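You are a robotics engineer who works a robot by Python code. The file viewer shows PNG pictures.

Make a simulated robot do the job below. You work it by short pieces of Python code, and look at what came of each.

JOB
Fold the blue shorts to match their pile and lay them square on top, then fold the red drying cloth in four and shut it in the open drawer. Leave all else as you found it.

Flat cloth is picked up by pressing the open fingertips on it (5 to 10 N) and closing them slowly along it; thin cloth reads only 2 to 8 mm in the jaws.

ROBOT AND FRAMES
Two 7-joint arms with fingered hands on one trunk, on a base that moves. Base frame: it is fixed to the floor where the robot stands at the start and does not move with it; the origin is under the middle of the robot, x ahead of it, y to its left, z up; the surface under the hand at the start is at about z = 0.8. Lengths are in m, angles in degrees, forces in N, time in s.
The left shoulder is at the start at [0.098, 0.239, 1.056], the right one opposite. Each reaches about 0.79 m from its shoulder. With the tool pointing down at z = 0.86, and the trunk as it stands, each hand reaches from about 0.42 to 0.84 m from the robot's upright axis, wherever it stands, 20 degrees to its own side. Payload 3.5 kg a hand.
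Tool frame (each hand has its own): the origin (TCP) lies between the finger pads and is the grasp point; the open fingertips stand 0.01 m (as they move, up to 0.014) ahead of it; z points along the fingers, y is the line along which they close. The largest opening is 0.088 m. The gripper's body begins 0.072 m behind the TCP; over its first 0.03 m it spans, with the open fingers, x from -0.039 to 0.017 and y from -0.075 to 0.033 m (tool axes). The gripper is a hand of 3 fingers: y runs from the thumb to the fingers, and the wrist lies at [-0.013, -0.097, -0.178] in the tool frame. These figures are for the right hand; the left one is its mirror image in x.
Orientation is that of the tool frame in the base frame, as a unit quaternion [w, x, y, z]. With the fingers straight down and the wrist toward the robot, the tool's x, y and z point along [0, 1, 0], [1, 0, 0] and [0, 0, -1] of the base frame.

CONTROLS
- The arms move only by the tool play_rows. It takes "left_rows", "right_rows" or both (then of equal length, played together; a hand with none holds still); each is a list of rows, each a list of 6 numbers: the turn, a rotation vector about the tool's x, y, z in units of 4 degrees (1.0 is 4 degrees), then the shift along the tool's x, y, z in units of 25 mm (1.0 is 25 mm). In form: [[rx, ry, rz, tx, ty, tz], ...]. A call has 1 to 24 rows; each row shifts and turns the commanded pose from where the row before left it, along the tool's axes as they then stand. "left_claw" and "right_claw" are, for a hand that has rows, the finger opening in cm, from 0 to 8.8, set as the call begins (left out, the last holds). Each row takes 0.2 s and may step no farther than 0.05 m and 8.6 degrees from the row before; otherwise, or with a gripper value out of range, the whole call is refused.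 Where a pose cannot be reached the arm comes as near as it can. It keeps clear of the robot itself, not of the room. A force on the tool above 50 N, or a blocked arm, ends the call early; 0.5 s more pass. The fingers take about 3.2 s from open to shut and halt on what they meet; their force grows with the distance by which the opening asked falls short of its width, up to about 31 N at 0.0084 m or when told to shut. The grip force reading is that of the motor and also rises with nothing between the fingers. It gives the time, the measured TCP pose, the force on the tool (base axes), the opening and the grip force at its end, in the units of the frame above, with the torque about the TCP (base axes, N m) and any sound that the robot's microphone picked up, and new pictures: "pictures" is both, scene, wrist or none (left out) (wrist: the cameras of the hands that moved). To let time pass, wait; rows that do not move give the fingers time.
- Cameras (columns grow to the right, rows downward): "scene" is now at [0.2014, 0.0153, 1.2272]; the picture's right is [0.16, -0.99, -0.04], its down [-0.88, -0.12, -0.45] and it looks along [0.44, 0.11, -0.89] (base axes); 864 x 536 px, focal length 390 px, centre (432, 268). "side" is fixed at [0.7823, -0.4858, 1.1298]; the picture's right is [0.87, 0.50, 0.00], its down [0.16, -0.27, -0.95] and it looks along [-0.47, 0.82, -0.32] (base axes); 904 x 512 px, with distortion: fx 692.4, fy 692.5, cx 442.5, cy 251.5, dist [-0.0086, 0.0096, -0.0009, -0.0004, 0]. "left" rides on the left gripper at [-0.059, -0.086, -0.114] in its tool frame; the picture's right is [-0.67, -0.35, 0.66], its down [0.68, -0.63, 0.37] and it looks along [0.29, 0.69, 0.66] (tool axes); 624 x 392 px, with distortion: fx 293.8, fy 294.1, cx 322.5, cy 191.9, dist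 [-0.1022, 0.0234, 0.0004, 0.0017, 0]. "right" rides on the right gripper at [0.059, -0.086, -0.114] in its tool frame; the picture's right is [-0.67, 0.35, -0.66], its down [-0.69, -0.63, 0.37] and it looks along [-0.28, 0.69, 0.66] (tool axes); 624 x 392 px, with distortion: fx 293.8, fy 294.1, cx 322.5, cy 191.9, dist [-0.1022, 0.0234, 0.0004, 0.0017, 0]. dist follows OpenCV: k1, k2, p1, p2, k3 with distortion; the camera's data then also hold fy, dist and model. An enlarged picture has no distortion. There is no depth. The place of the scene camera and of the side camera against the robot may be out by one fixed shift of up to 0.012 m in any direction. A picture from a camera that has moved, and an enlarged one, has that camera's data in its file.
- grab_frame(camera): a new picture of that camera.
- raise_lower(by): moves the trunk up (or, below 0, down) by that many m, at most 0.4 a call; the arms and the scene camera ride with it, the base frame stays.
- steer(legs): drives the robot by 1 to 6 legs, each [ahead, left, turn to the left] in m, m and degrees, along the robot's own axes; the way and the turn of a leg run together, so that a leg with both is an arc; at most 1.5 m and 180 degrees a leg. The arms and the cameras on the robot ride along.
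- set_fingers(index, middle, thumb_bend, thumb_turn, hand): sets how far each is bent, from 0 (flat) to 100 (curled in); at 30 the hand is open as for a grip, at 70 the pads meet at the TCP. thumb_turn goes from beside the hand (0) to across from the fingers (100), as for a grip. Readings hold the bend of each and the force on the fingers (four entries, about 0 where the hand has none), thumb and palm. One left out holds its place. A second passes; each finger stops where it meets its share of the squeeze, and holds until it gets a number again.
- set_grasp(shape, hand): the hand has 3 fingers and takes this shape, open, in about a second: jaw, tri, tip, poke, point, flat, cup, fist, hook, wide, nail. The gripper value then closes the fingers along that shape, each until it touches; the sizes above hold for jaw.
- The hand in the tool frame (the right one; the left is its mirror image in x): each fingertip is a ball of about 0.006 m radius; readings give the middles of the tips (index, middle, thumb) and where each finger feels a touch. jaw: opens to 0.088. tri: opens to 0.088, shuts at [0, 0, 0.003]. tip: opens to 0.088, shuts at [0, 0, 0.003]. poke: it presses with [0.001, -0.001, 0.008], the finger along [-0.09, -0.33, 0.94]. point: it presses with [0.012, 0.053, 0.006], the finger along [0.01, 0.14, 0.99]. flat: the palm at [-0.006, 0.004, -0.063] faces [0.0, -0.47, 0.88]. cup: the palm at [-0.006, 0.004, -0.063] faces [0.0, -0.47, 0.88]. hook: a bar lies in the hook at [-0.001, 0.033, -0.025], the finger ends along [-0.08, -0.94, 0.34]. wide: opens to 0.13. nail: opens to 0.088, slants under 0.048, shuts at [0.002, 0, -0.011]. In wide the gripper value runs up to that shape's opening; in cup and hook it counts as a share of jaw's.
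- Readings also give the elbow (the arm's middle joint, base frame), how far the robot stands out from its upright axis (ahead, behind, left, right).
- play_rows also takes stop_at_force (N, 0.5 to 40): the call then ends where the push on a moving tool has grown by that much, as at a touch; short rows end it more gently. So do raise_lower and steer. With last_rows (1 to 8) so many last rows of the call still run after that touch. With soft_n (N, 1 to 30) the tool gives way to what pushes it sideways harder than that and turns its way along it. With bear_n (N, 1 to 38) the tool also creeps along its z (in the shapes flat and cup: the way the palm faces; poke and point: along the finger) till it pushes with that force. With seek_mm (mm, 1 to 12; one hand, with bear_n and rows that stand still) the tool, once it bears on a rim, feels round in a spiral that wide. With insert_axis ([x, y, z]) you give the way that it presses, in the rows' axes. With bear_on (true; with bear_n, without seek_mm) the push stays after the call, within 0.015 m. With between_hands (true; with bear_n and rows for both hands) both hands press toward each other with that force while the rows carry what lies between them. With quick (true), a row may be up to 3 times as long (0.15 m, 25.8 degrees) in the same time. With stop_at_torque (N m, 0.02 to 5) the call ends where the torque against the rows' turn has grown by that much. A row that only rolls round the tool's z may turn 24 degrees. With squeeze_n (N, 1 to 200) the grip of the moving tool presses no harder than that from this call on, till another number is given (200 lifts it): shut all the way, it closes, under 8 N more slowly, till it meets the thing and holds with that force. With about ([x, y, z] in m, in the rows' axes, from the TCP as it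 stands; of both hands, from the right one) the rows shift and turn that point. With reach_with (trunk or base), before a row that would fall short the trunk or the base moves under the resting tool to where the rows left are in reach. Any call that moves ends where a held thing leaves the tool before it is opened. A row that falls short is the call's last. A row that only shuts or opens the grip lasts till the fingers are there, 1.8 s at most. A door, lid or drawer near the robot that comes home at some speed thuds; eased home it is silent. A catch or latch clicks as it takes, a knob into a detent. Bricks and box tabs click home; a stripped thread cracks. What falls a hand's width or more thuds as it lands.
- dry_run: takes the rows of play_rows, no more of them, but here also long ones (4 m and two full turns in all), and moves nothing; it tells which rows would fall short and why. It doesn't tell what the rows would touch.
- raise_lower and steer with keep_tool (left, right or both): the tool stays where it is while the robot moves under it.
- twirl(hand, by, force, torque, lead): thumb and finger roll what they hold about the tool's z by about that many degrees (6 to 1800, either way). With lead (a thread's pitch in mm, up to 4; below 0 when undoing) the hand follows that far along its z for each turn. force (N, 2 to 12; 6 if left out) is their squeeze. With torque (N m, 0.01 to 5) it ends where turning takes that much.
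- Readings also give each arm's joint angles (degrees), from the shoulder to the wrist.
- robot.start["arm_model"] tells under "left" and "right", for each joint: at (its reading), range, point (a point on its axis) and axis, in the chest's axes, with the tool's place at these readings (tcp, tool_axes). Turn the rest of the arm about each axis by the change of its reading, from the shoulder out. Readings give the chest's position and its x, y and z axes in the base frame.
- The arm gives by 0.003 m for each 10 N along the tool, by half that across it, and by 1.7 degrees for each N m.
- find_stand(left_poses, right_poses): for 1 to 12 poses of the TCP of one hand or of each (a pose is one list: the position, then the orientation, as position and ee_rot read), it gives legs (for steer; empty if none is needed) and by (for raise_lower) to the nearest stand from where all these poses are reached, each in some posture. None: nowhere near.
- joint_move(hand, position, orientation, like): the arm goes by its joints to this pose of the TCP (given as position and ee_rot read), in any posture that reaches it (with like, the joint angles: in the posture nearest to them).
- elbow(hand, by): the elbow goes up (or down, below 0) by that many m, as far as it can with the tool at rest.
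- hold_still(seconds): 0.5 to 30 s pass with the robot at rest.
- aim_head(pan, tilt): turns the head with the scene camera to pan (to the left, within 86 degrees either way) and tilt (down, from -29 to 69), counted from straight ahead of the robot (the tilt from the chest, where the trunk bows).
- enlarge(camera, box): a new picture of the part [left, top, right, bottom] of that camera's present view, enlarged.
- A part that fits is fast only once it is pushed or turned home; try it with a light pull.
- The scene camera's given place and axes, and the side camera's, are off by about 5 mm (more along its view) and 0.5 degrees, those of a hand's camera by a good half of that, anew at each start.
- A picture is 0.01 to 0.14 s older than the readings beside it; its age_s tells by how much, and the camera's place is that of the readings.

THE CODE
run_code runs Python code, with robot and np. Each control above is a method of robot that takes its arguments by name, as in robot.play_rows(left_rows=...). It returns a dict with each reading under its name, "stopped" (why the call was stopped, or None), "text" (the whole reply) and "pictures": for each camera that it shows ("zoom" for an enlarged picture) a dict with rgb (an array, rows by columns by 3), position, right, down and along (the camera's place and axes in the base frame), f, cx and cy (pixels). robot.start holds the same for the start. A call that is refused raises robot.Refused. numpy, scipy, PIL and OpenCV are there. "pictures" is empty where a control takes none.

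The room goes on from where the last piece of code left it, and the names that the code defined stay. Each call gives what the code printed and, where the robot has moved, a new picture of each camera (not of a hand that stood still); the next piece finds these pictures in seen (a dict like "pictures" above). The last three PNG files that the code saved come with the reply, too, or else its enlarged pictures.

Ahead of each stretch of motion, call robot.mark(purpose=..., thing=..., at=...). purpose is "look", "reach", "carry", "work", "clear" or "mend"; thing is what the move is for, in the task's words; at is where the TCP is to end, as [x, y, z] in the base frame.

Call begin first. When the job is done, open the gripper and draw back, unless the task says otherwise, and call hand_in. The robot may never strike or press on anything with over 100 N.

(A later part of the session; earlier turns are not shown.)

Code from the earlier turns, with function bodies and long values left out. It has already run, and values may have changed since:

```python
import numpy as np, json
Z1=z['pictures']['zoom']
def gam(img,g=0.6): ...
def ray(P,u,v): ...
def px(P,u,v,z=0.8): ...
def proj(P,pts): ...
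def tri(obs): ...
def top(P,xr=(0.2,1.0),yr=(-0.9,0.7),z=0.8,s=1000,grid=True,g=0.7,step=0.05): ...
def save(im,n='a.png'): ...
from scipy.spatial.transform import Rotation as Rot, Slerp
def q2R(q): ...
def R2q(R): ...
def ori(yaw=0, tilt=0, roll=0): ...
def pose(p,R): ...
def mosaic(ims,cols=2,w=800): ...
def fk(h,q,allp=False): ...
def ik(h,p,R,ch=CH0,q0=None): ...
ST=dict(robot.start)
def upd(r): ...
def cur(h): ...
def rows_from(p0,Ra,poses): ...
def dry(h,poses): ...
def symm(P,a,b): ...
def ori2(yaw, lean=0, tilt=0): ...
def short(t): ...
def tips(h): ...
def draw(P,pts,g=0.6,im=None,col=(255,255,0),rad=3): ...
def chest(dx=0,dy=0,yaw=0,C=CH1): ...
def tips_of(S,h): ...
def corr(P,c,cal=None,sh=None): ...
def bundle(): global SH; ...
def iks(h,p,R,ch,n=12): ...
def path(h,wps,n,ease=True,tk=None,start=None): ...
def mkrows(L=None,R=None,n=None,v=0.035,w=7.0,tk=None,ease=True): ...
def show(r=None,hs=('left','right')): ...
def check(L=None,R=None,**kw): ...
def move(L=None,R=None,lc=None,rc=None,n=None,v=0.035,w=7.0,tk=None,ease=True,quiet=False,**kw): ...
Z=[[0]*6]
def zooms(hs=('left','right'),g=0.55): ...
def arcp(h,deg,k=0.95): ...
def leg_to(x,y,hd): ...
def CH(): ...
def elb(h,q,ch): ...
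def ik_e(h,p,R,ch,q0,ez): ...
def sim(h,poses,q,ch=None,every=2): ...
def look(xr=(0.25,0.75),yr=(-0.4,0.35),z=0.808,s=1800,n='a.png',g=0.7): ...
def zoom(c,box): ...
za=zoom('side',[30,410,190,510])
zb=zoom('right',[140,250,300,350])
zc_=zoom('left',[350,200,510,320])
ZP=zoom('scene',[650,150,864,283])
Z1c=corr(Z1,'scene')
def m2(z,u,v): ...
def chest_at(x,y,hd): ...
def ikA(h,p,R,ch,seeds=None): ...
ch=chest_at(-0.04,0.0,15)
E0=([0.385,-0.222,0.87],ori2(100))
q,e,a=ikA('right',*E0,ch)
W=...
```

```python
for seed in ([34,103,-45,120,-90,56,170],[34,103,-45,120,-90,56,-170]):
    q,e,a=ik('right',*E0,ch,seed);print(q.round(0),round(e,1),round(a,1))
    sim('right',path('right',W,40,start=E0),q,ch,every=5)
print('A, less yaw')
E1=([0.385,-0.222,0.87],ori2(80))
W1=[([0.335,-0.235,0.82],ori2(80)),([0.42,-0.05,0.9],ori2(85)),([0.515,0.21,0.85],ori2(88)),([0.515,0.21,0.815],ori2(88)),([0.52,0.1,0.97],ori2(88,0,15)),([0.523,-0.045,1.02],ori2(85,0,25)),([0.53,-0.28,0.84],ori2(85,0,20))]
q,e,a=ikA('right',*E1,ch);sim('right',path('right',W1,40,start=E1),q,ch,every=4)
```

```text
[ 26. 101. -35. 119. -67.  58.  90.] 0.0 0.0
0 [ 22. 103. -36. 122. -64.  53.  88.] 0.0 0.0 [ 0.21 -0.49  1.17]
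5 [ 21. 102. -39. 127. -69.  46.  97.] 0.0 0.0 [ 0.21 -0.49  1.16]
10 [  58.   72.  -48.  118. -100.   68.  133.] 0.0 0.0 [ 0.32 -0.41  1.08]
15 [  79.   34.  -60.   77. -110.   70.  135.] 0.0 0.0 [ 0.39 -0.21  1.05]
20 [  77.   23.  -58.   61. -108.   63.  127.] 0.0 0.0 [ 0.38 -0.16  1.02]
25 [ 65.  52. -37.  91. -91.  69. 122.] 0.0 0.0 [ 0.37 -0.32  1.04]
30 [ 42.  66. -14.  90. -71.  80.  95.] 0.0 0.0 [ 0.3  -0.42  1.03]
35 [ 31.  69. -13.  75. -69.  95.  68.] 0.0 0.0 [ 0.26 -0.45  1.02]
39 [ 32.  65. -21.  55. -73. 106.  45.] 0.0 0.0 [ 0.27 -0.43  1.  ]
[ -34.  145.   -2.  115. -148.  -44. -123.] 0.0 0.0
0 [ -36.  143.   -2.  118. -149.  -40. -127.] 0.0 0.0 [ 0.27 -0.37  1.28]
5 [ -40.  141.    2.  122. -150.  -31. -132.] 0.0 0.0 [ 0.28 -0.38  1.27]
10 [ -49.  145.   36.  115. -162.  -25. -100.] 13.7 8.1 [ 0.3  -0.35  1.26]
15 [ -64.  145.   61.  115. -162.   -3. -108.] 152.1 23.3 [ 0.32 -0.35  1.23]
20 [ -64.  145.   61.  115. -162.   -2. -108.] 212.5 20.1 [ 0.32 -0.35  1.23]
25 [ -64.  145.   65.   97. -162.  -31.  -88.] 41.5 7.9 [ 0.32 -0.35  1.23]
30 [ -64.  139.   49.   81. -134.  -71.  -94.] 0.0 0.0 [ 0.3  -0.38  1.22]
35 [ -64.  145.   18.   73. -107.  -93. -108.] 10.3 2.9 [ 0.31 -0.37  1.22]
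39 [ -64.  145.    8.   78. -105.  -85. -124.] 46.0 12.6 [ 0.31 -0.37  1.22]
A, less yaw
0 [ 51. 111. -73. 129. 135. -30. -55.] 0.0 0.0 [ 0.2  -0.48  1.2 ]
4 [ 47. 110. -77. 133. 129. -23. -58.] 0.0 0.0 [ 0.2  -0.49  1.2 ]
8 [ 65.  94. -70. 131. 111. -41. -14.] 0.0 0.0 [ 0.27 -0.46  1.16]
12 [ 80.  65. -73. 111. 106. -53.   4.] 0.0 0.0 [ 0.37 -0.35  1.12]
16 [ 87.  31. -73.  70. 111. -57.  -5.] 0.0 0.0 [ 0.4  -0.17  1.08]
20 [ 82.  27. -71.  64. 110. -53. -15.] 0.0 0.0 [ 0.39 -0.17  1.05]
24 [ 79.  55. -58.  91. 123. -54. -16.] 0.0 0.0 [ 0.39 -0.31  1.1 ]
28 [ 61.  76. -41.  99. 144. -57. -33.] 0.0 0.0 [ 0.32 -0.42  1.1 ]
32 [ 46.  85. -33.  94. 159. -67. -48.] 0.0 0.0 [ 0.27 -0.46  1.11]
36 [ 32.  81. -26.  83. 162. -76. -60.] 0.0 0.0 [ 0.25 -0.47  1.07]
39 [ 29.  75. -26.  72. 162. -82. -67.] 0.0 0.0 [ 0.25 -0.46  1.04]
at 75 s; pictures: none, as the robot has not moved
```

```python
ch=chest_at(-0.04,0.0,25)
E1=([0.39,-0.222,0.90],ori2(85))
W1=[([0.335,-0.235,0.82],ori2(90)),([0.42,-0.05,0.9],ori2(90)),([0.515,0.21,0.85],ori2(92)),([0.515,0.21,0.815],ori2(92)),([0.52,0.1,0.97],ori2(92,0,15)),([0.523,-0.045,1.02],ori2(88,0,25)),([0.53,-0.28,0.84],ori2(88,0,20))]
qA,e,a=ikA('right',*E1,ch);print(qA.round(0),e,a);sim('right',path('right',W1,40,start=E1),qA,ch,every=4)
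def jpath(h,q0,q1,ch):
    m=1 if h=='right' else -1
    for s in np.linspace(0,1,11):
        p,R,pts=fk(h,np.array(q0)*(1-s)+np.array(q1)*s,True)
        w=lambda x:ch[0]+ch[1]@x
        print(round(s,1),w(p).round(2),'cam',w(p+R@[0.059*m,-0.086,-0.114])[2].round(2),'links',[float(w(x)[2].round(2)) for x in pts[3:]])
jpath('right',ST['right_joint angles'],qA,ch)
```

```text
[  98.  130. -115.  130.  141.  -48.  -55.] 0.0010860333762779182 0.0007999590820358575
0 [  98.  130. -120.  131.  139.  -45.  -60.] 0.0 0.0 [ 0.18 -0.47  1.2 ]
4 [  99.  127. -137.  132.  135.  -34.  -76.] 0.0 0.0 [ 0.19 -0.47  1.2 ]
8 [ 101.  115. -122.  136.  124.  -33.  -44.] 0.0 0.0 [ 0.26 -0.45  1.2 ]
12 [ 109.   84. -116.  123.  117.  -28.  -17.] 0.0 0.0 [ 0.38 -0.34  1.22]
16 [ 103.   50. -105.   87.  130.  -33.  -18.] 0.0 0.0 [ 0.43 -0.17  1.17]
20 [ 94.  43. -99.  76. 131. -32. -27.] 0.0 0.0 [ 0.44 -0.15  1.12]
24 [ 93.  74. -86. 100. 144. -37. -36.] 0.0 0.0 [ 0.41 -0.3   1.18]
28 [ 50.  96. -40. 106. 162. -50. -50.] 0.0 0.0 [ 0.33 -0.41  1.16]
32 [  6.  89.   5.  97. 162. -71. -49.] 0.0 0.0 [ 0.28 -0.45  1.1 ]
36 [ -1.  80.   8.  86. 162. -83. -58.] 0.0 0.0 [ 0.26 -0.46  1.06]
39 [  1.  74.   3.  75. 161. -90. -65.] 0.0 0.0 [ 0.26 -0.45  1.03]
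0.0 [ 0.49 -0.11  0.91] cam 0.97 links [1.09, 1.06, 1.02, 1.0]
0.1 [ 0.46 -0.06  0.93] cam 1.01 links [1.1, 1.07, 1.02, 1.0]
0.2 [ 0.45 -0.03  0.95] cam 1.05 links [1.12, 1.08, 1.02, 1.0]
0.3 [ 0.47 -0.02  0.98] cam 1.08 links [1.14, 1.1, 1.03, 1.01]
0.4 [ 0.51 -0.04  0.99] cam 1.09 links [1.17, 1.12, 1.04, 1.02]
0.5 [ 0.55 -0.08  0.98] cam 1.08 links [1.19, 1.14, 1.05, 1.02]
0.6 [ 0.58 -0.14  0.97] cam 1.05 links [1.21, 1.16, 1.06, 1.03]
0.7 [ 0.57 -0.21  0.94] cam 1.03 links [1.22, 1.18, 1.08, 1.03]
0.8 [ 0.52 -0.26  0.91] cam 1.01 links [1.23, 1.18, 1.08, 1.04]
0.9 [ 0.46 -0.26  0.89] cam 1.0 links [1.22, 1.18, 1.08, 1.04]
1.0 [ 0.39 -0.22  0.9 ] cam 1.01 links [1.21, 1.16, 1.08, 1.03]
at 75 s; pictures: none, as the robot has not moved
```

```python
Re=ori2(33,0,25)
W=[([0.385,-0.222,0.87],ori2(36,0,28)),([0.395,-0.218,0.835],Re),([0.38,-0.222,0.824],Re),([0.335,-0.236,0.824],Re)]
if check(R=W,v=0.025):
    robot.mark(purpose="mend", thing="blue shorts", at=[0.335,-0.236,0.815])
    r=move(R=W,rc=0.6,n=16,tk=[0,1,1.9,2.4,3.8])
    save(mosaic([gam(zoom('side',[20,400,200,510])['rgb']),gam(zoom('right',[200,190,400,320])['rgb'])]))
```

```text
9 rows: every row is in reach
t 78.8 stopped None base [-0.1507, -0.0005, 10.2]
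  right [0.3345, -0.2365, 0.8246] F [1.2, 0.5, -0.1] w 0.0046 g 0.1 ff [0.0, 0.0, 0.1, 0.0, 0.0, 0.0] q [-8.1, 71.0, -7.6, 125.1, -152.6, 23.6, -155.8]
  * right joints allow a turn about the tool's z of: [10.0, -20.0]
at 79 s; pictures: scene, right, side, a.png
```

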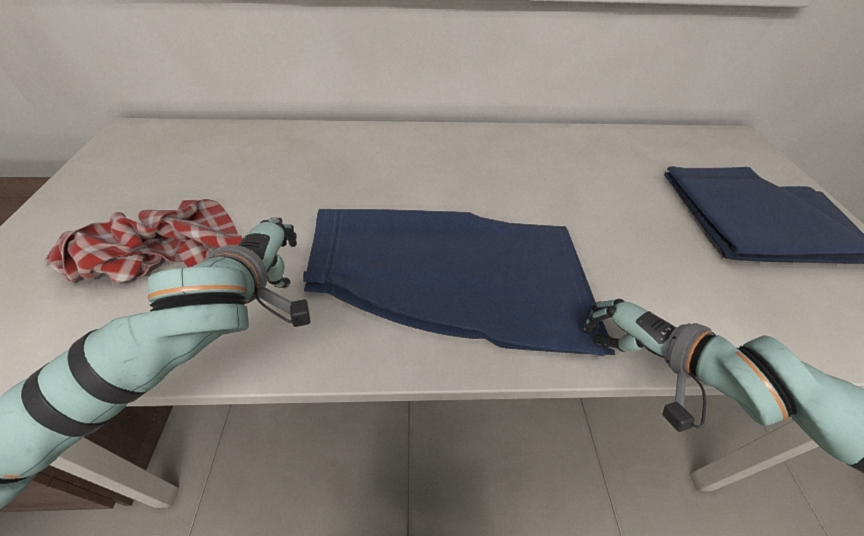

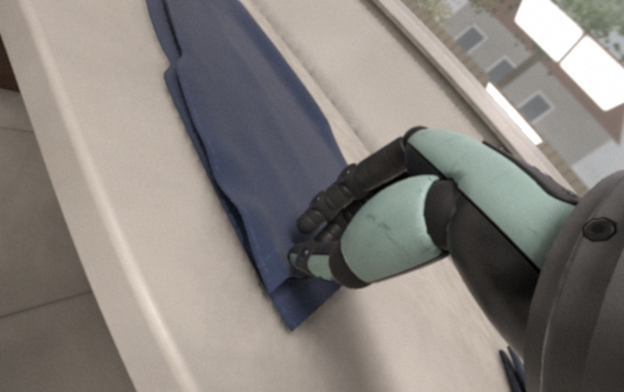

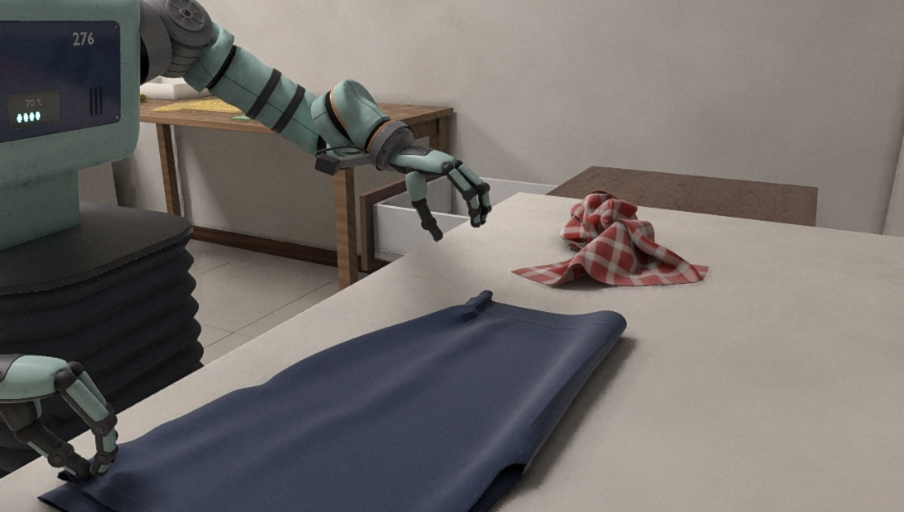

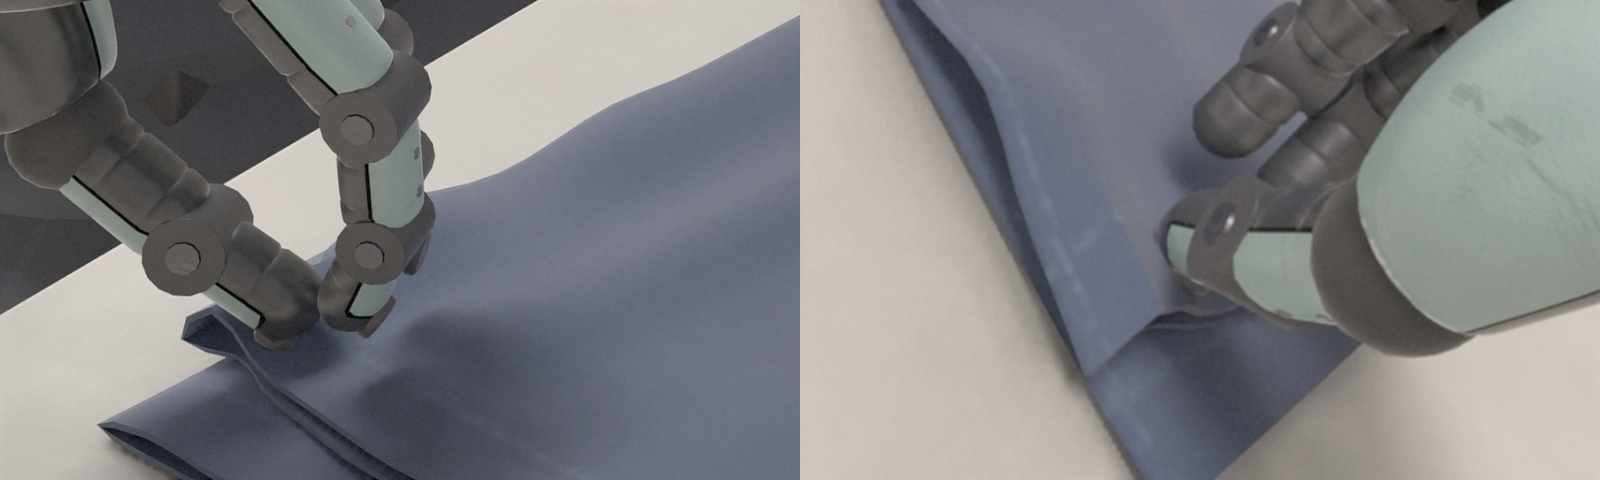

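```python
r=move(R=[([0.327,-0.238,0.815],Re)],n=3,quiet=True)
r=upd(robot.play_rows(right_rows=Z*4,bear_n=4));show(r,['right'])
def rel2w(x,y,z):
    bx,by,bh=ST['robot x, y, heading'];v=Rot.from_euler('z',bh,degrees=True).apply([x,y,0]);return np.array([bx+v[0],by+v[1],z])
LW=[(rel2w(0.53,0.24,0.99),ori2(-10,0,10))]
RW=[([0.335,-0.236,0.86],ori2(36,0,25)),([0.38,-0.17,0.94],ori2(42,0,25))]
robot.mark(purpose="clear", thing="blue shorts", at=RW[-1][0])
if check(L=LW,R=RW): r=move(L=LW,R=RW,rc=5.5)
look()
```

```text
t 81.1 stopped None base [-0.1507, -0.0004, 10.2]
  right [0.3273, -0.2376, 0.817] F [3.1, -0.3, 6.4] w 0.0069 g 0.0 ff [0.1, 0.0, 0.1, 0.0, 0.0, 0.0] q [-9.9, 69.3, -7.2, 125.3, -154.3, 23.3, -156.0]
  * right joints allow a turn about the tool's z of: [10.0, -20.0]
6 rows: every row is in reach
t 83.4 stopped None base [-0.1507, -0.0005, 10.2]
  left [0.3296, 0.3293, 0.9885] F [-0.1, -0.5, 0.7] w 0.0455 g 0.1 ff [0.0, 0.1, 0.1, 0.0, 0.0, 0.0] q [48.3, 71.9, -22.4, 120.7, 84.0, -80.3, 56.9]
  right [0.3794, -0.1697, 0.9378] F [1.0, 0.0, 0.7] w 0.0566 g 0.1 ff [0.1, 0.0, 0.0, 0.0, 0.0, 0.1] q [23.5, 87.8, -21.8, 127.3, -134.6, 29.2, -154.3]
  * left joints allow a turn about the tool's z of: [110.0, -70.0]
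  * right joints allow a turn about the tool's z of: [20.0, -10.0]
at 83 s; pictures: scene, right, left, side, a.png
```

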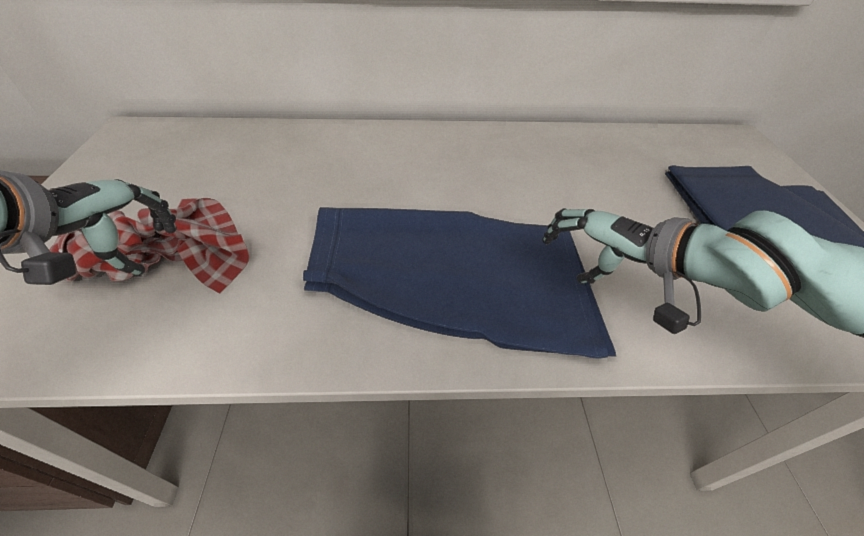

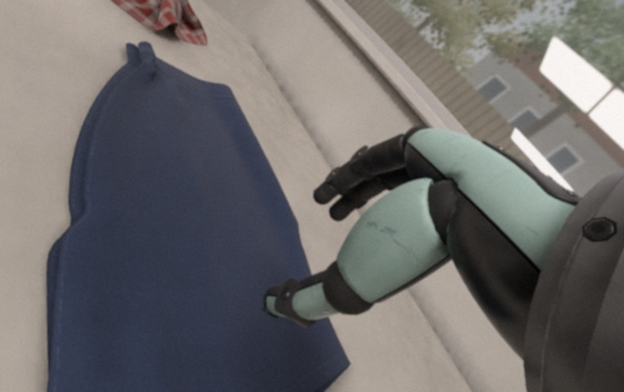

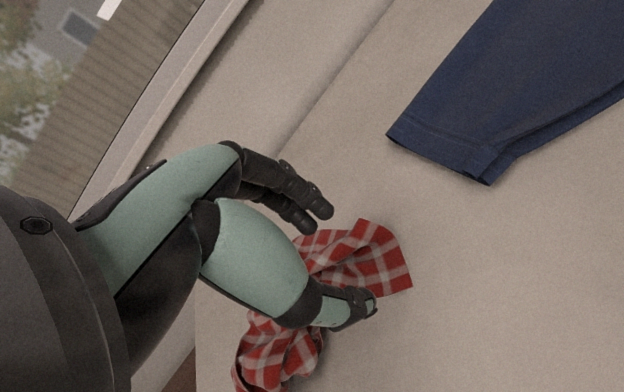

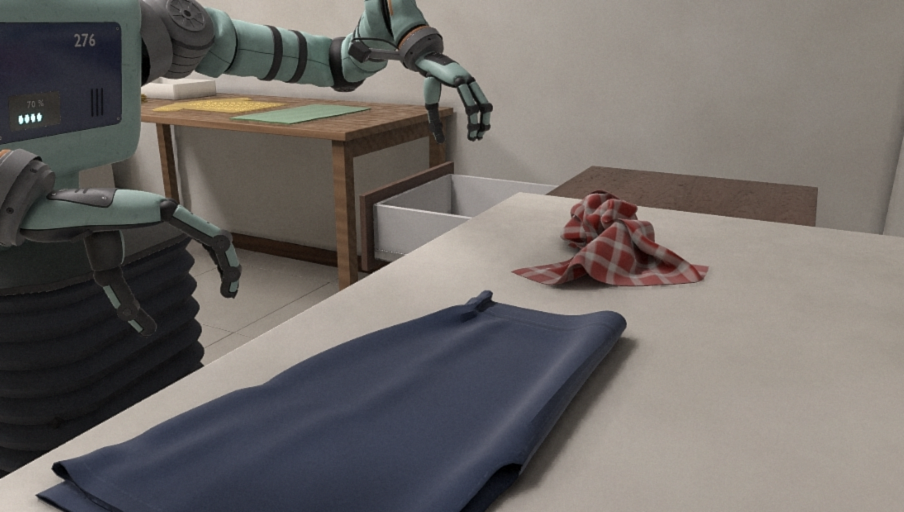

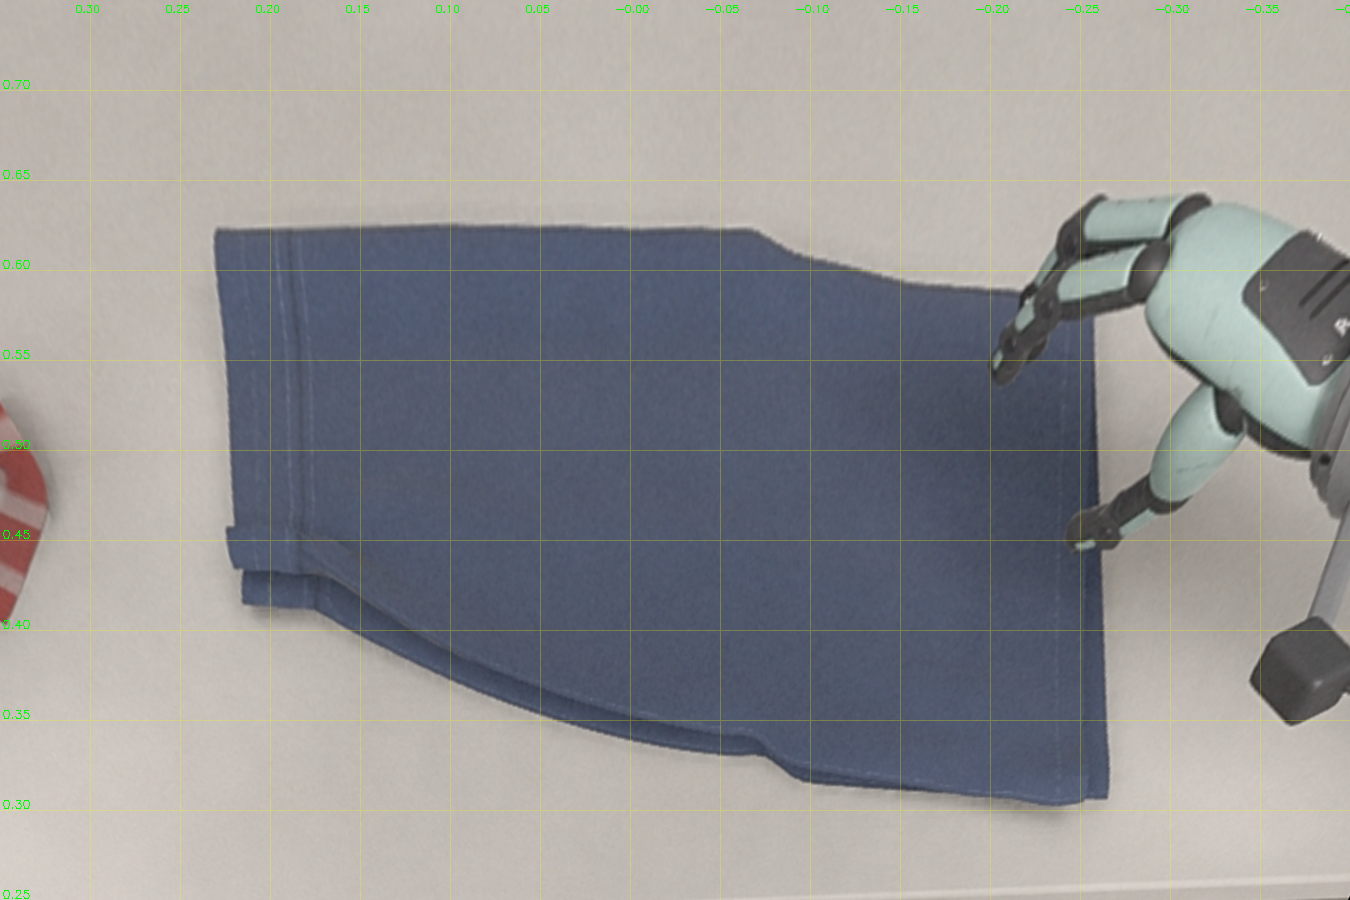

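```python
robot.mark(purpose="reach", thing="blue shorts", at=[0.515,0.2,0.9])
r=upd(robot.steer(legs=[leg_to(-0.035,0.0,15)]));show(r)
E1=([0.515,0.205,0.885],ori2(92))
qA,e,a=ik('right',*E1,CH(),[82,25,-60,60,109,-64,-15]);print(qA.round(0),e,a)
W1=[([0.515,0.215,0.815],ori2(92)),([0.52,0.1,0.97],ori2(92,0,15)),([0.523,-0.045,1.02],ori2(90,0,25)),([0.53,-0.28,0.84],ori2(88,0,20))]
sim('right',path('right',W1,24,start=E1),qA,every=4)
jpath('right',ST['right_joint angles'],qA,CH())
```

```text
t 85.3 stopped None base [-0.0337, 0.0014, 15.0]
  left [0.4181, 0.3747, 0.989] F [0.3, 0.4, -0.4] w 0.0455 g 0.2 ff [0.0, 0.0, 0.1, 0.0, 0.0, 0.1] q [48.3, 72.0, -22.3, 120.6, 84.5, -80.2, 56.9]
  right [0.5104, -0.1182, 0.938] F [1.6, 0.7, 0.0] w 0.0566 g 0.1 ff [0.0, 0.0, 0.0, 0.2, 0.0, 0.0] q [23.3, 87.8, -21.7, 127.3, -134.7, 29.2, -154.2]
[ 84.  26. -62.  65. 110. -68.  -9.] 8.803428926721883e-05 2.4610079316396458e-05
0 [ 83.  23. -63.  62. 108. -66. -12.] 0.0 0.0 [ 0.4  -0.14  1.05]
4 [ 78.  24. -62.  62. 107. -61. -17.] 0.0 0.0 [ 0.39 -0.15  1.03]
8 [ 76.  47. -51.  87. 119. -64. -14.] 0.0 0.0 [ 0.4  -0.27  1.06]
12 [ 60.  68. -34.  98. 139. -67. -26.] 0.0 0.0 [ 0.35 -0.39  1.07]
16 [ 42.  79. -22.  94. 155. -76. -41.] 0.0 0.0 [ 0.29 -0.44  1.08]
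20 [ 29.  78. -18.  82. 160. -84. -56.] 0.0 0.0 [ 0.26 -0.46  1.05]
23 [ 26.  73. -20.  71. 160. -89. -65.] 0.0 0.0 [ 0.26 -0.45  1.02]
0.0 [ 0.51 -0.12  0.94] cam 1.01 links [1.1, 1.08, 1.06, 1.03]
0.1 [ 0.51 -0.07  0.97] cam 1.05 links [1.07, 1.06, 1.05, 1.03]
0.2 [ 0.53 -0.03  1.02] cam 1.1 links [1.05, 1.04, 1.04, 1.03]
0.3 [ 0.58 -0.02  1.06] cam 1.11 links [1.03, 1.02, 1.03, 1.03]
0.4 [ 0.63 -0.02  1.08] cam 1.09 links [1.02, 1.01, 1.03, 1.03]
0.5 [ 0.69 -0.01  1.06] cam 1.05 links [1.01, 1.01, 1.02, 1.03]
0.6 [0.72 0.01 1.01] cam 0.99 links [1.01, 1.01, 1.02, 1.02]
0.7 [0.71 0.05 0.96] cam 0.95 links [1.02, 1.01, 1.03, 1.01]
0.8 [0.67 0.1  0.91] cam 0.94 links [1.03, 1.02, 1.04, 1.01]
0.9 [0.6  0.16 0.88] cam 0.96 links [1.04, 1.04, 1.05, 1.01]
1.0 [0.52 0.2  0.89] cam 1.0 links [1.06, 1.06, 1.06, 1.02]
at 85 s; pictures: scene, right, left, side
```

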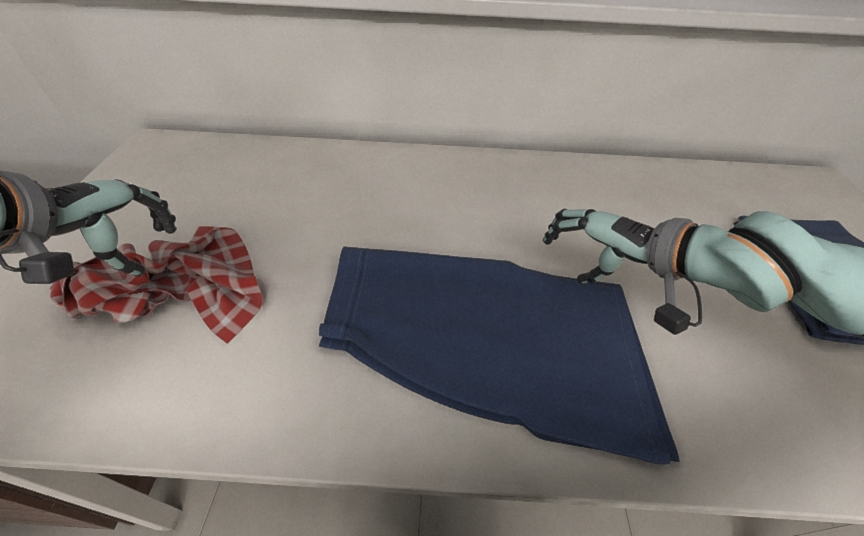

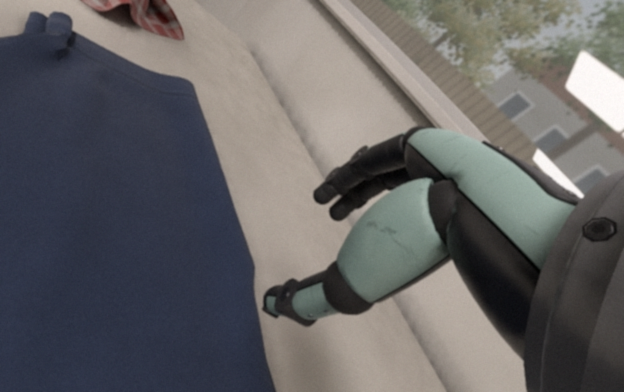

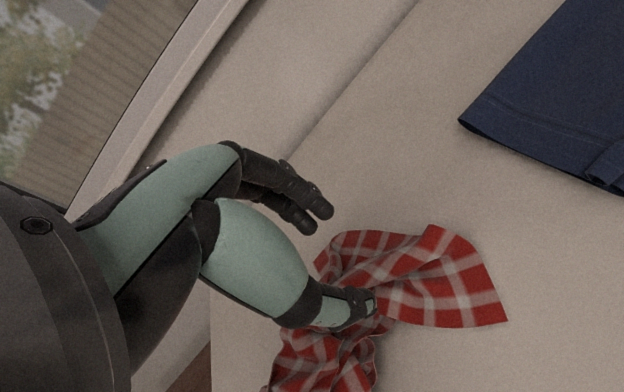

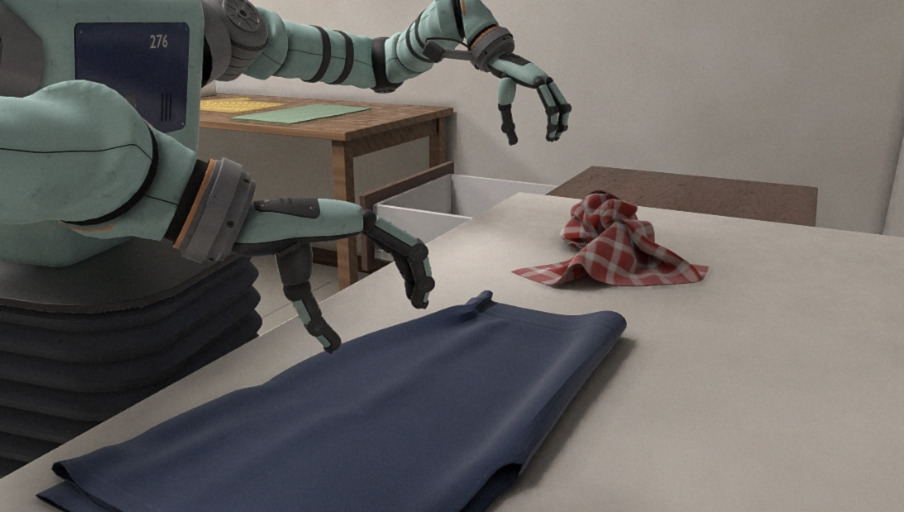

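```python
E1=([0.512,0.213,0.885],ori2(92,0,-3))
robot.mark(purpose="reach", thing="blue shorts", at=E1[0])
r=upd(robot.joint_move(hand='right',position=E1[0],orientation=R2q(E1[1]),like=[float(a) for a in qA]));show(r,['right'])
WRn=corr(robot.grab_frame(camera='right')['pictures']['right'],'right');WLn=corr(robot.grab_frame(camera='left')['pictures']['left'],'left')
save(np.hstack([top(W_,xr=(0.4,0.64),yr=(0.12,0.3),z=0.806,s=3500,step=0.02,g=0.5)[:839,:629] for W_ in (WRn,WLn)]))
save(gam(zoom('left',[440,90,624,210])['rgb'],0.5),'b.png')
```

```text
t 90.0 stopped None base [-0.0338, 0.0013, 15.0]
  right [0.512, 0.2127, 0.8846] F [1.2, -1.1, -0.2] w 0.0568 g 0.1 ff [0.0, 0.0, 0.0, 0.1, 0.0, 0.0] q [85.7, 23.7, -62.1, 63.9, 108.9, -71.9, -5.8]
at 90 s; pictures: scene, right, side, a.png, b.png
```

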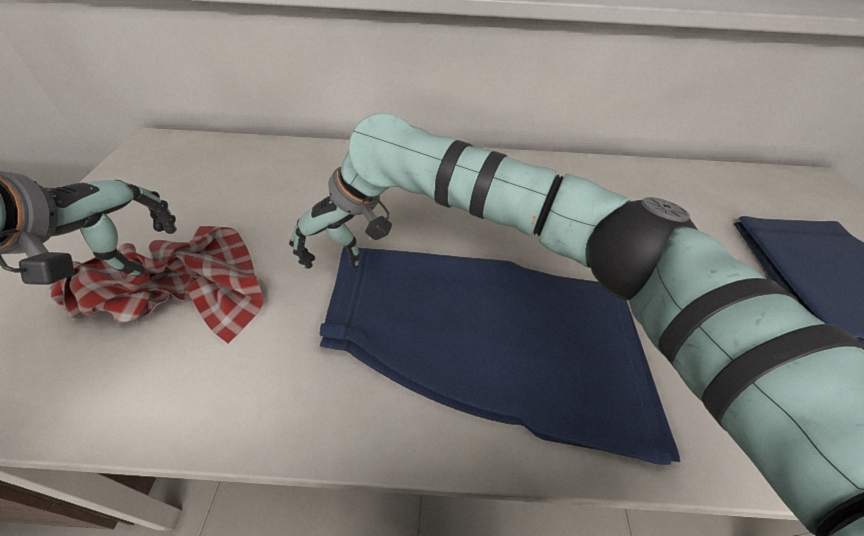

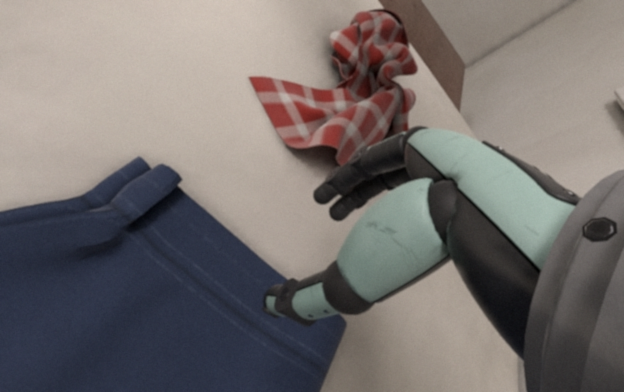

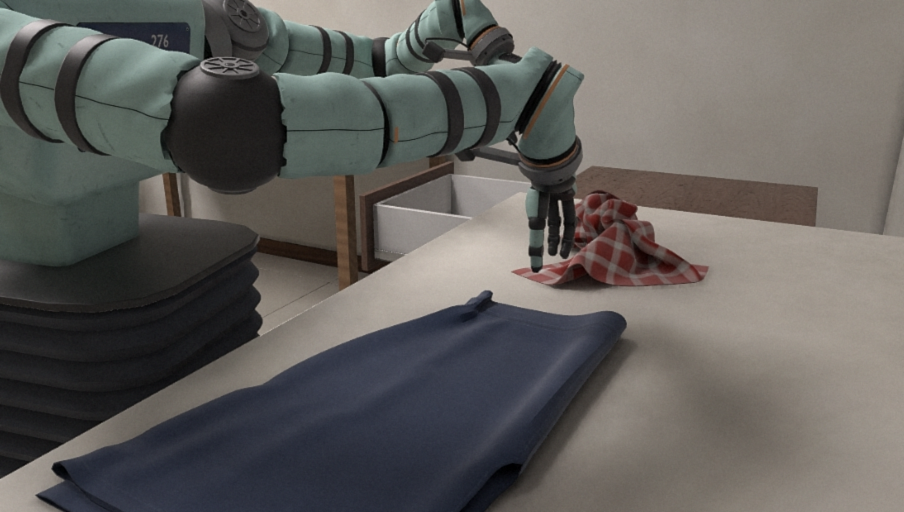

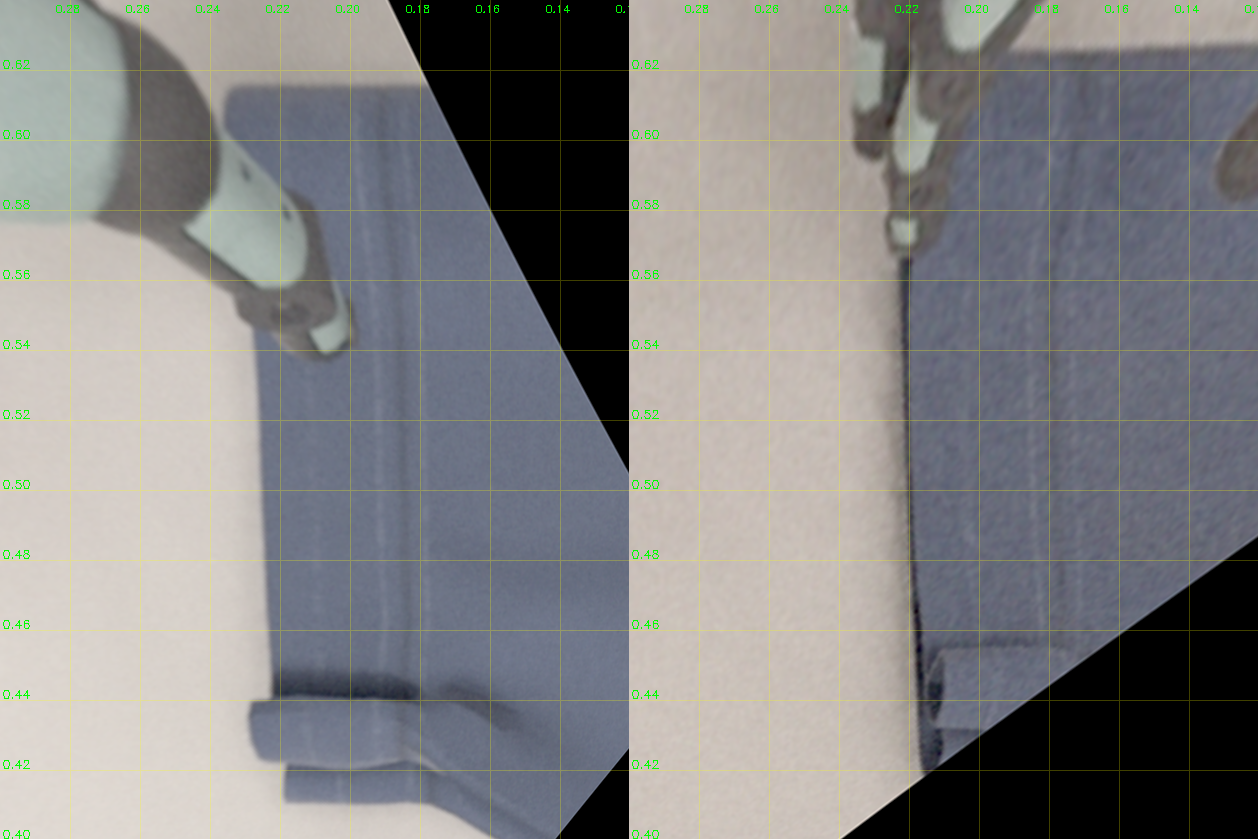

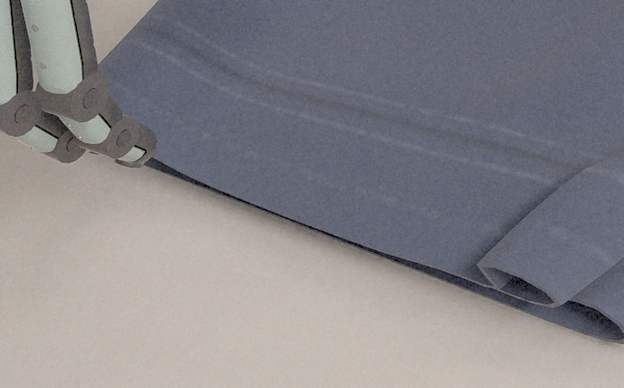

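```python
Rw=ori2(92,0,-2)
robot.mark(purpose="reach", thing="blue shorts", at=[0.512,0.214,0.813])
r=move(R=[([0.512,0.214,0.819],Rw)],n=5,quiet=True)
r=upd(robot.play_rows(right_rows=Z*7,bear_n=7));show(r,['right']);print(tips('right'))
save(mosaic([gam(zoom('right',[220,160,420,330])['rgb'],0.5),gam(zoom('left',[440,110,624,230])['rgb'],0.5)]))
```

```text
t 93.3 stopped None base [-0.0338, 0.0013, 15.0]
  right [0.5118, 0.2146, 0.8133] F [0.6, -1.6, 5.4] w 0.0547 g 0.1 ff [0.0, 0.0, 0.1, 0.1, 0.0, 0.0] q [79.1, 19.3, -62.2, 57.9, 103.6, -65.3, -13.5]
  * right joints allow a turn about the tool's z of: [130.0, -20.0]
[[0.50561677 0.24701116 0.80943938]
 [0.51979718 0.24780717 0.80858947]
 [0.51264456 0.17965309 0.8123566 ]]
at 93 s; pictures: scene, right, side, a.png
```

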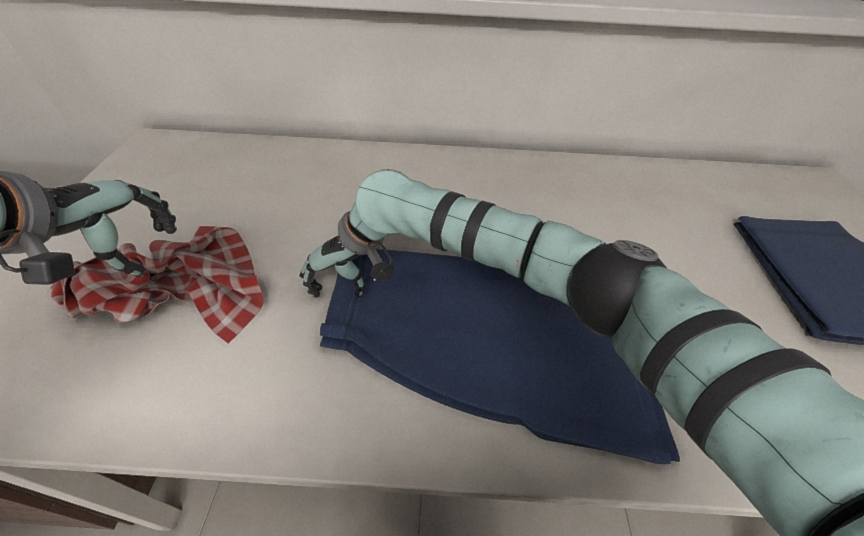

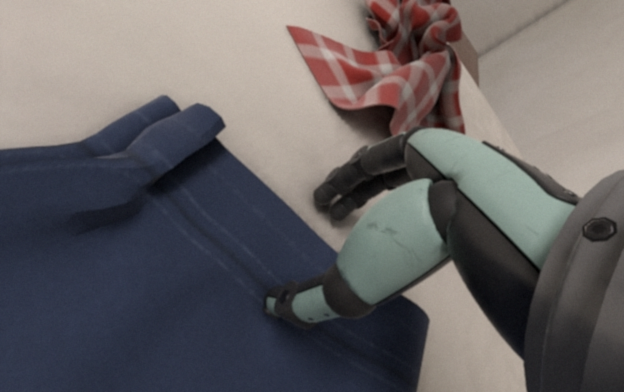

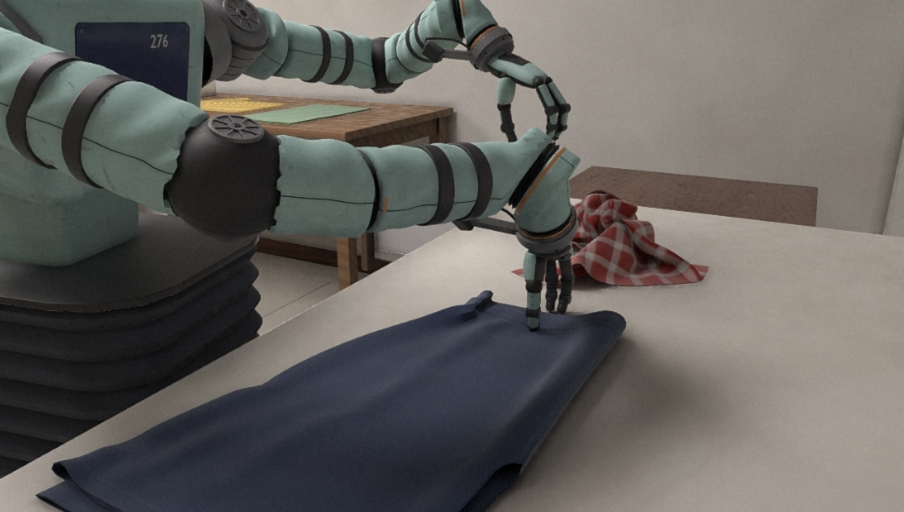

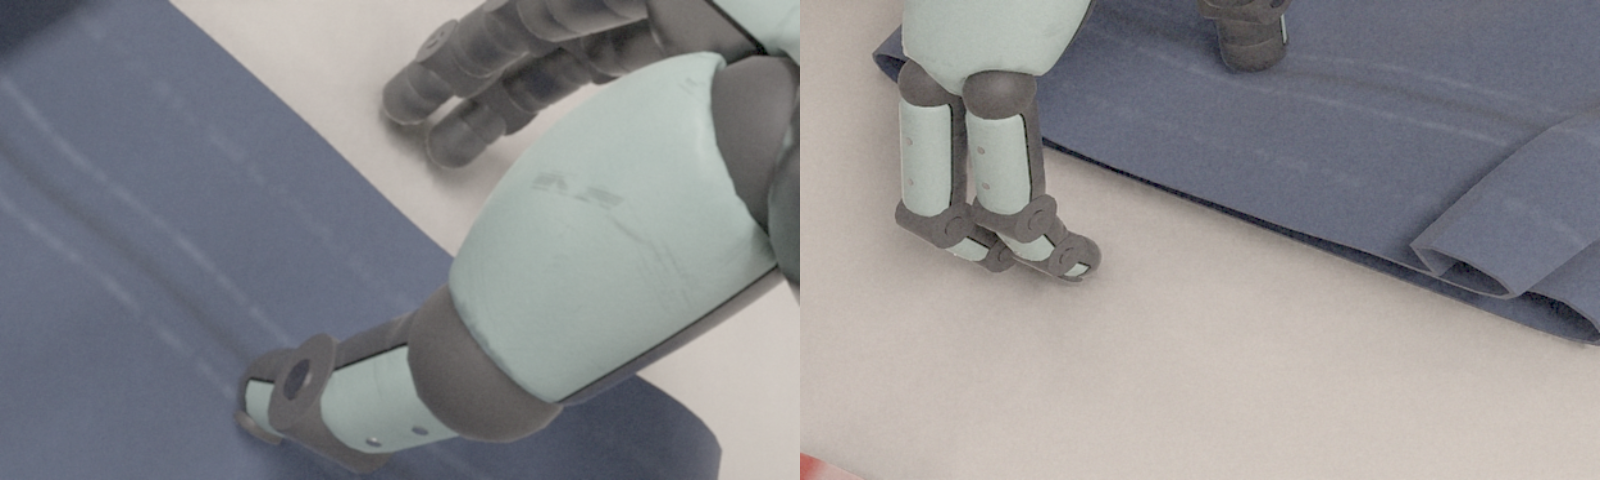

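```python
rows=[[0.33,0,0,0,-0.1,0.029]]*3+[[0.2,0,0,0,-0.1,0.012]]*4+[[0,0,0,0,-0.1,0]]*2+Z*4
robot.mark(purpose="reach", thing="blue shorts", at=[0.512,0.19,0.814])
r=upd(robot.play_rows(right_rows=rows,right_claw=0,bear_n=7));show(r,['right']);print(r['right_fingertips'],tips('right'))
p,Rc=cur('right');G2=p.copy()
robot.mark(purpose="work", thing="blue shorts", at=[float(a) for a in p+[0,-0.008,0.045]])
r=move(R=[(p+[0,-0.008,0.045],ori2(92,0,0))],n=6);print(r['right_fingertips'])
save(mosaic([gam(zoom('right',[200,160,400,330])['rgb'],0.5),gam(zoom('left',[420,80,624,210])['rgb'],0.5)]))
```

```text
t 96.3 stopped None base [-0.0338, 0.0013, 15.0]
  right [0.5121, 0.192, 0.8148] F [0.0, -1.6, 9.5] w 0.0 g 31.0 ff [0.0, 0.0, 0.1, 0.0, 0.0, 0.0] q [81.2, 20.7, -64.9, 59.2, 104.3, -71.6, -8.4]
  * right joints allow a turn about the tool's z of: [130.0, -30.0]
[[0.0052, 0.0017, 0.0029], [-0.0105, 0.0007, 0.0017], [-0.0015, -0.0128, 0.0034]] [[0.50686533 0.19304361 0.81166167]
 [0.5225817  0.19278238 0.81302463]
 [0.51405142 0.1788833  0.8134605 ]]
t 98.0 stopped None base [-0.0338, 0.0013, 15.0]
  right [0.5127, 0.1834, 0.8561] F [0.3, -1.6, -1.2] w 0.0 g 30.7 ff [0.1, 0.1, 0.0, 0.1, 0.0, 0.1] q [78.5, 28.4, -59.8, 70.5, 105.7, -68.2, -8.4]
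  * right joints allow a turn about the tool's z of: [150.0, -40.0]
[[0.0063, 0.0018, 0.003], [-0.0099, 0.0007, 0.0039], [-0.0003, -0.0113, 0.003]]
at 98 s; pictures: scene, right, side, a.png
```

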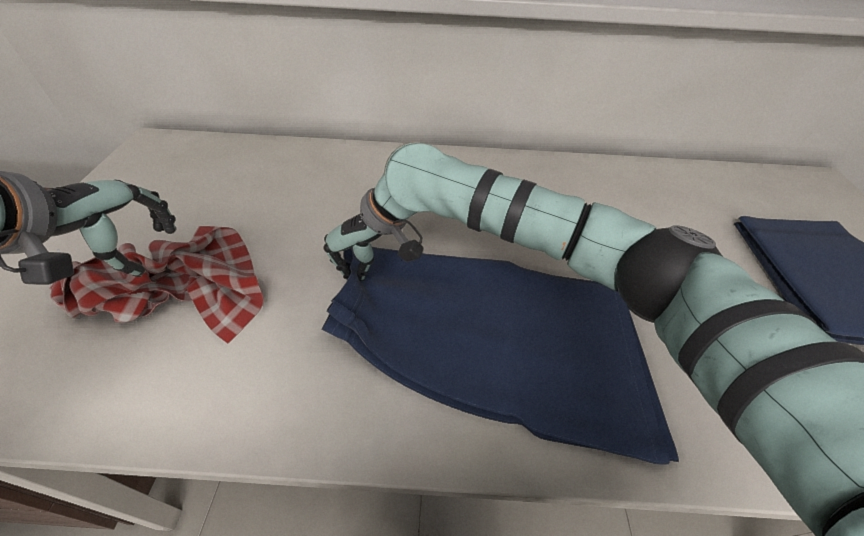

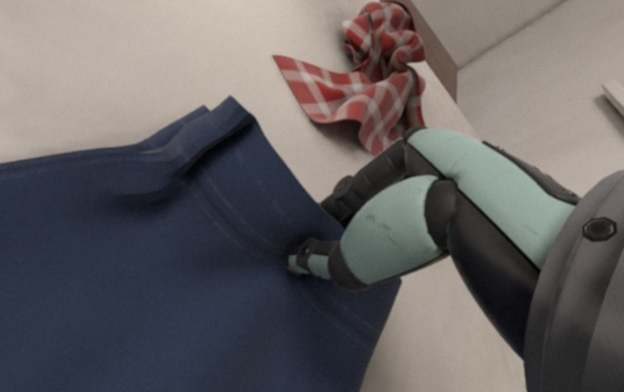

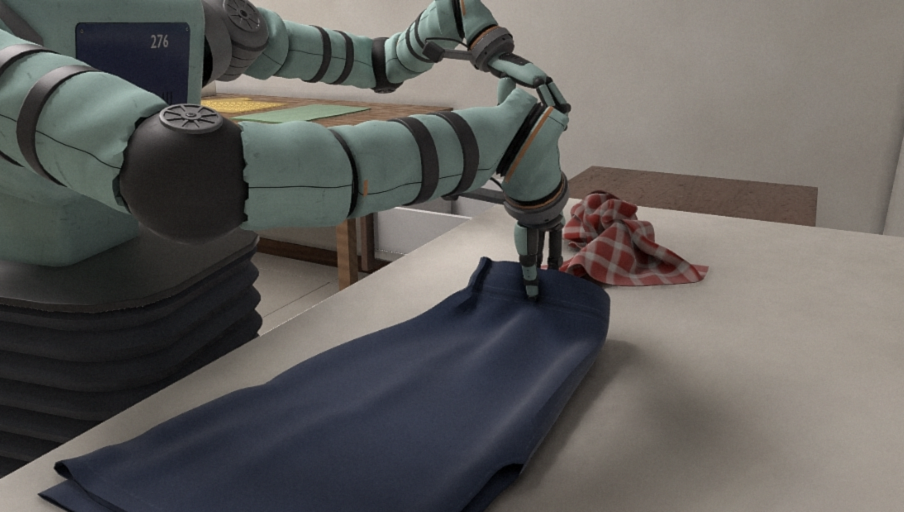

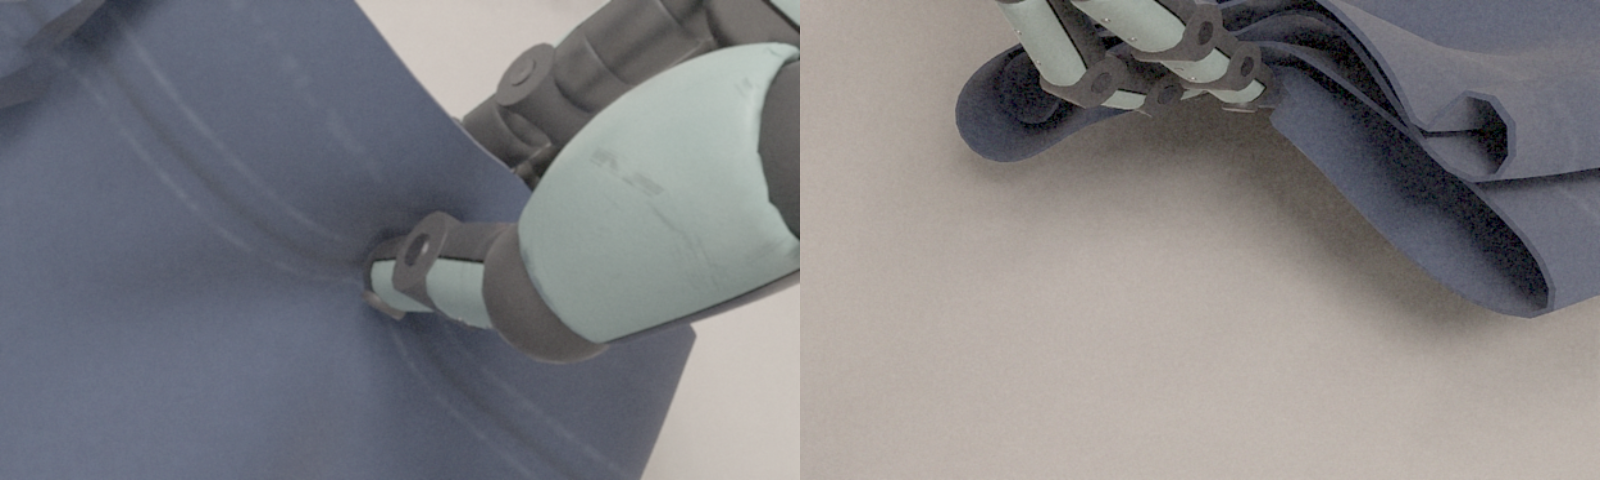

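```python
def arc2(deg,k):
    a=np.radians(deg);R_=0.232*k;d=R_*np.cos(a);return np.array([0.5195-0.033*d,-0.042+d,0.815+R_*np.sin(a)])
W=[(arc2(30,0.985),ori2(92,0,8)),(arc2(55,0.97),ori2(92,0,18)),(arc2(80,0.95),ori2(92,0,28)),(arc2(105,0.90),ori2(90,0,32))]
print([w[0].round(3) for w in W])
if check(R=W,v=0.025):
    robot.mark(purpose="work", thing="blue shorts", at=[float(a) for a in W[-1][0]])
    r=move(R=W,v=0.025)
```

```text
[array([0.513, 0.156, 0.929]), array([0.515, 0.087, 0.999]), array([ 0.518, -0.004,  1.032]), array([ 0.521, -0.096,  1.017])]
19 rows: every row is in reach
t 102.9 stopped None base [-0.0338, 0.0013, 15.0]
  right [0.5206, -0.0961, 1.0166] F [1.2, 0.5, -1.4] w 0.0 g 30.6 ff [0.0, 0.0, 0.0, 0.0, 0.0, 0.0] q [41.1, 70.9, -14.8, 97.4, 151.1, -72.8, -36.4]
  * right joints allow a turn about the tool's z of: [50.0, -30.0]
at 103 s; pictures: scene, right, side
```

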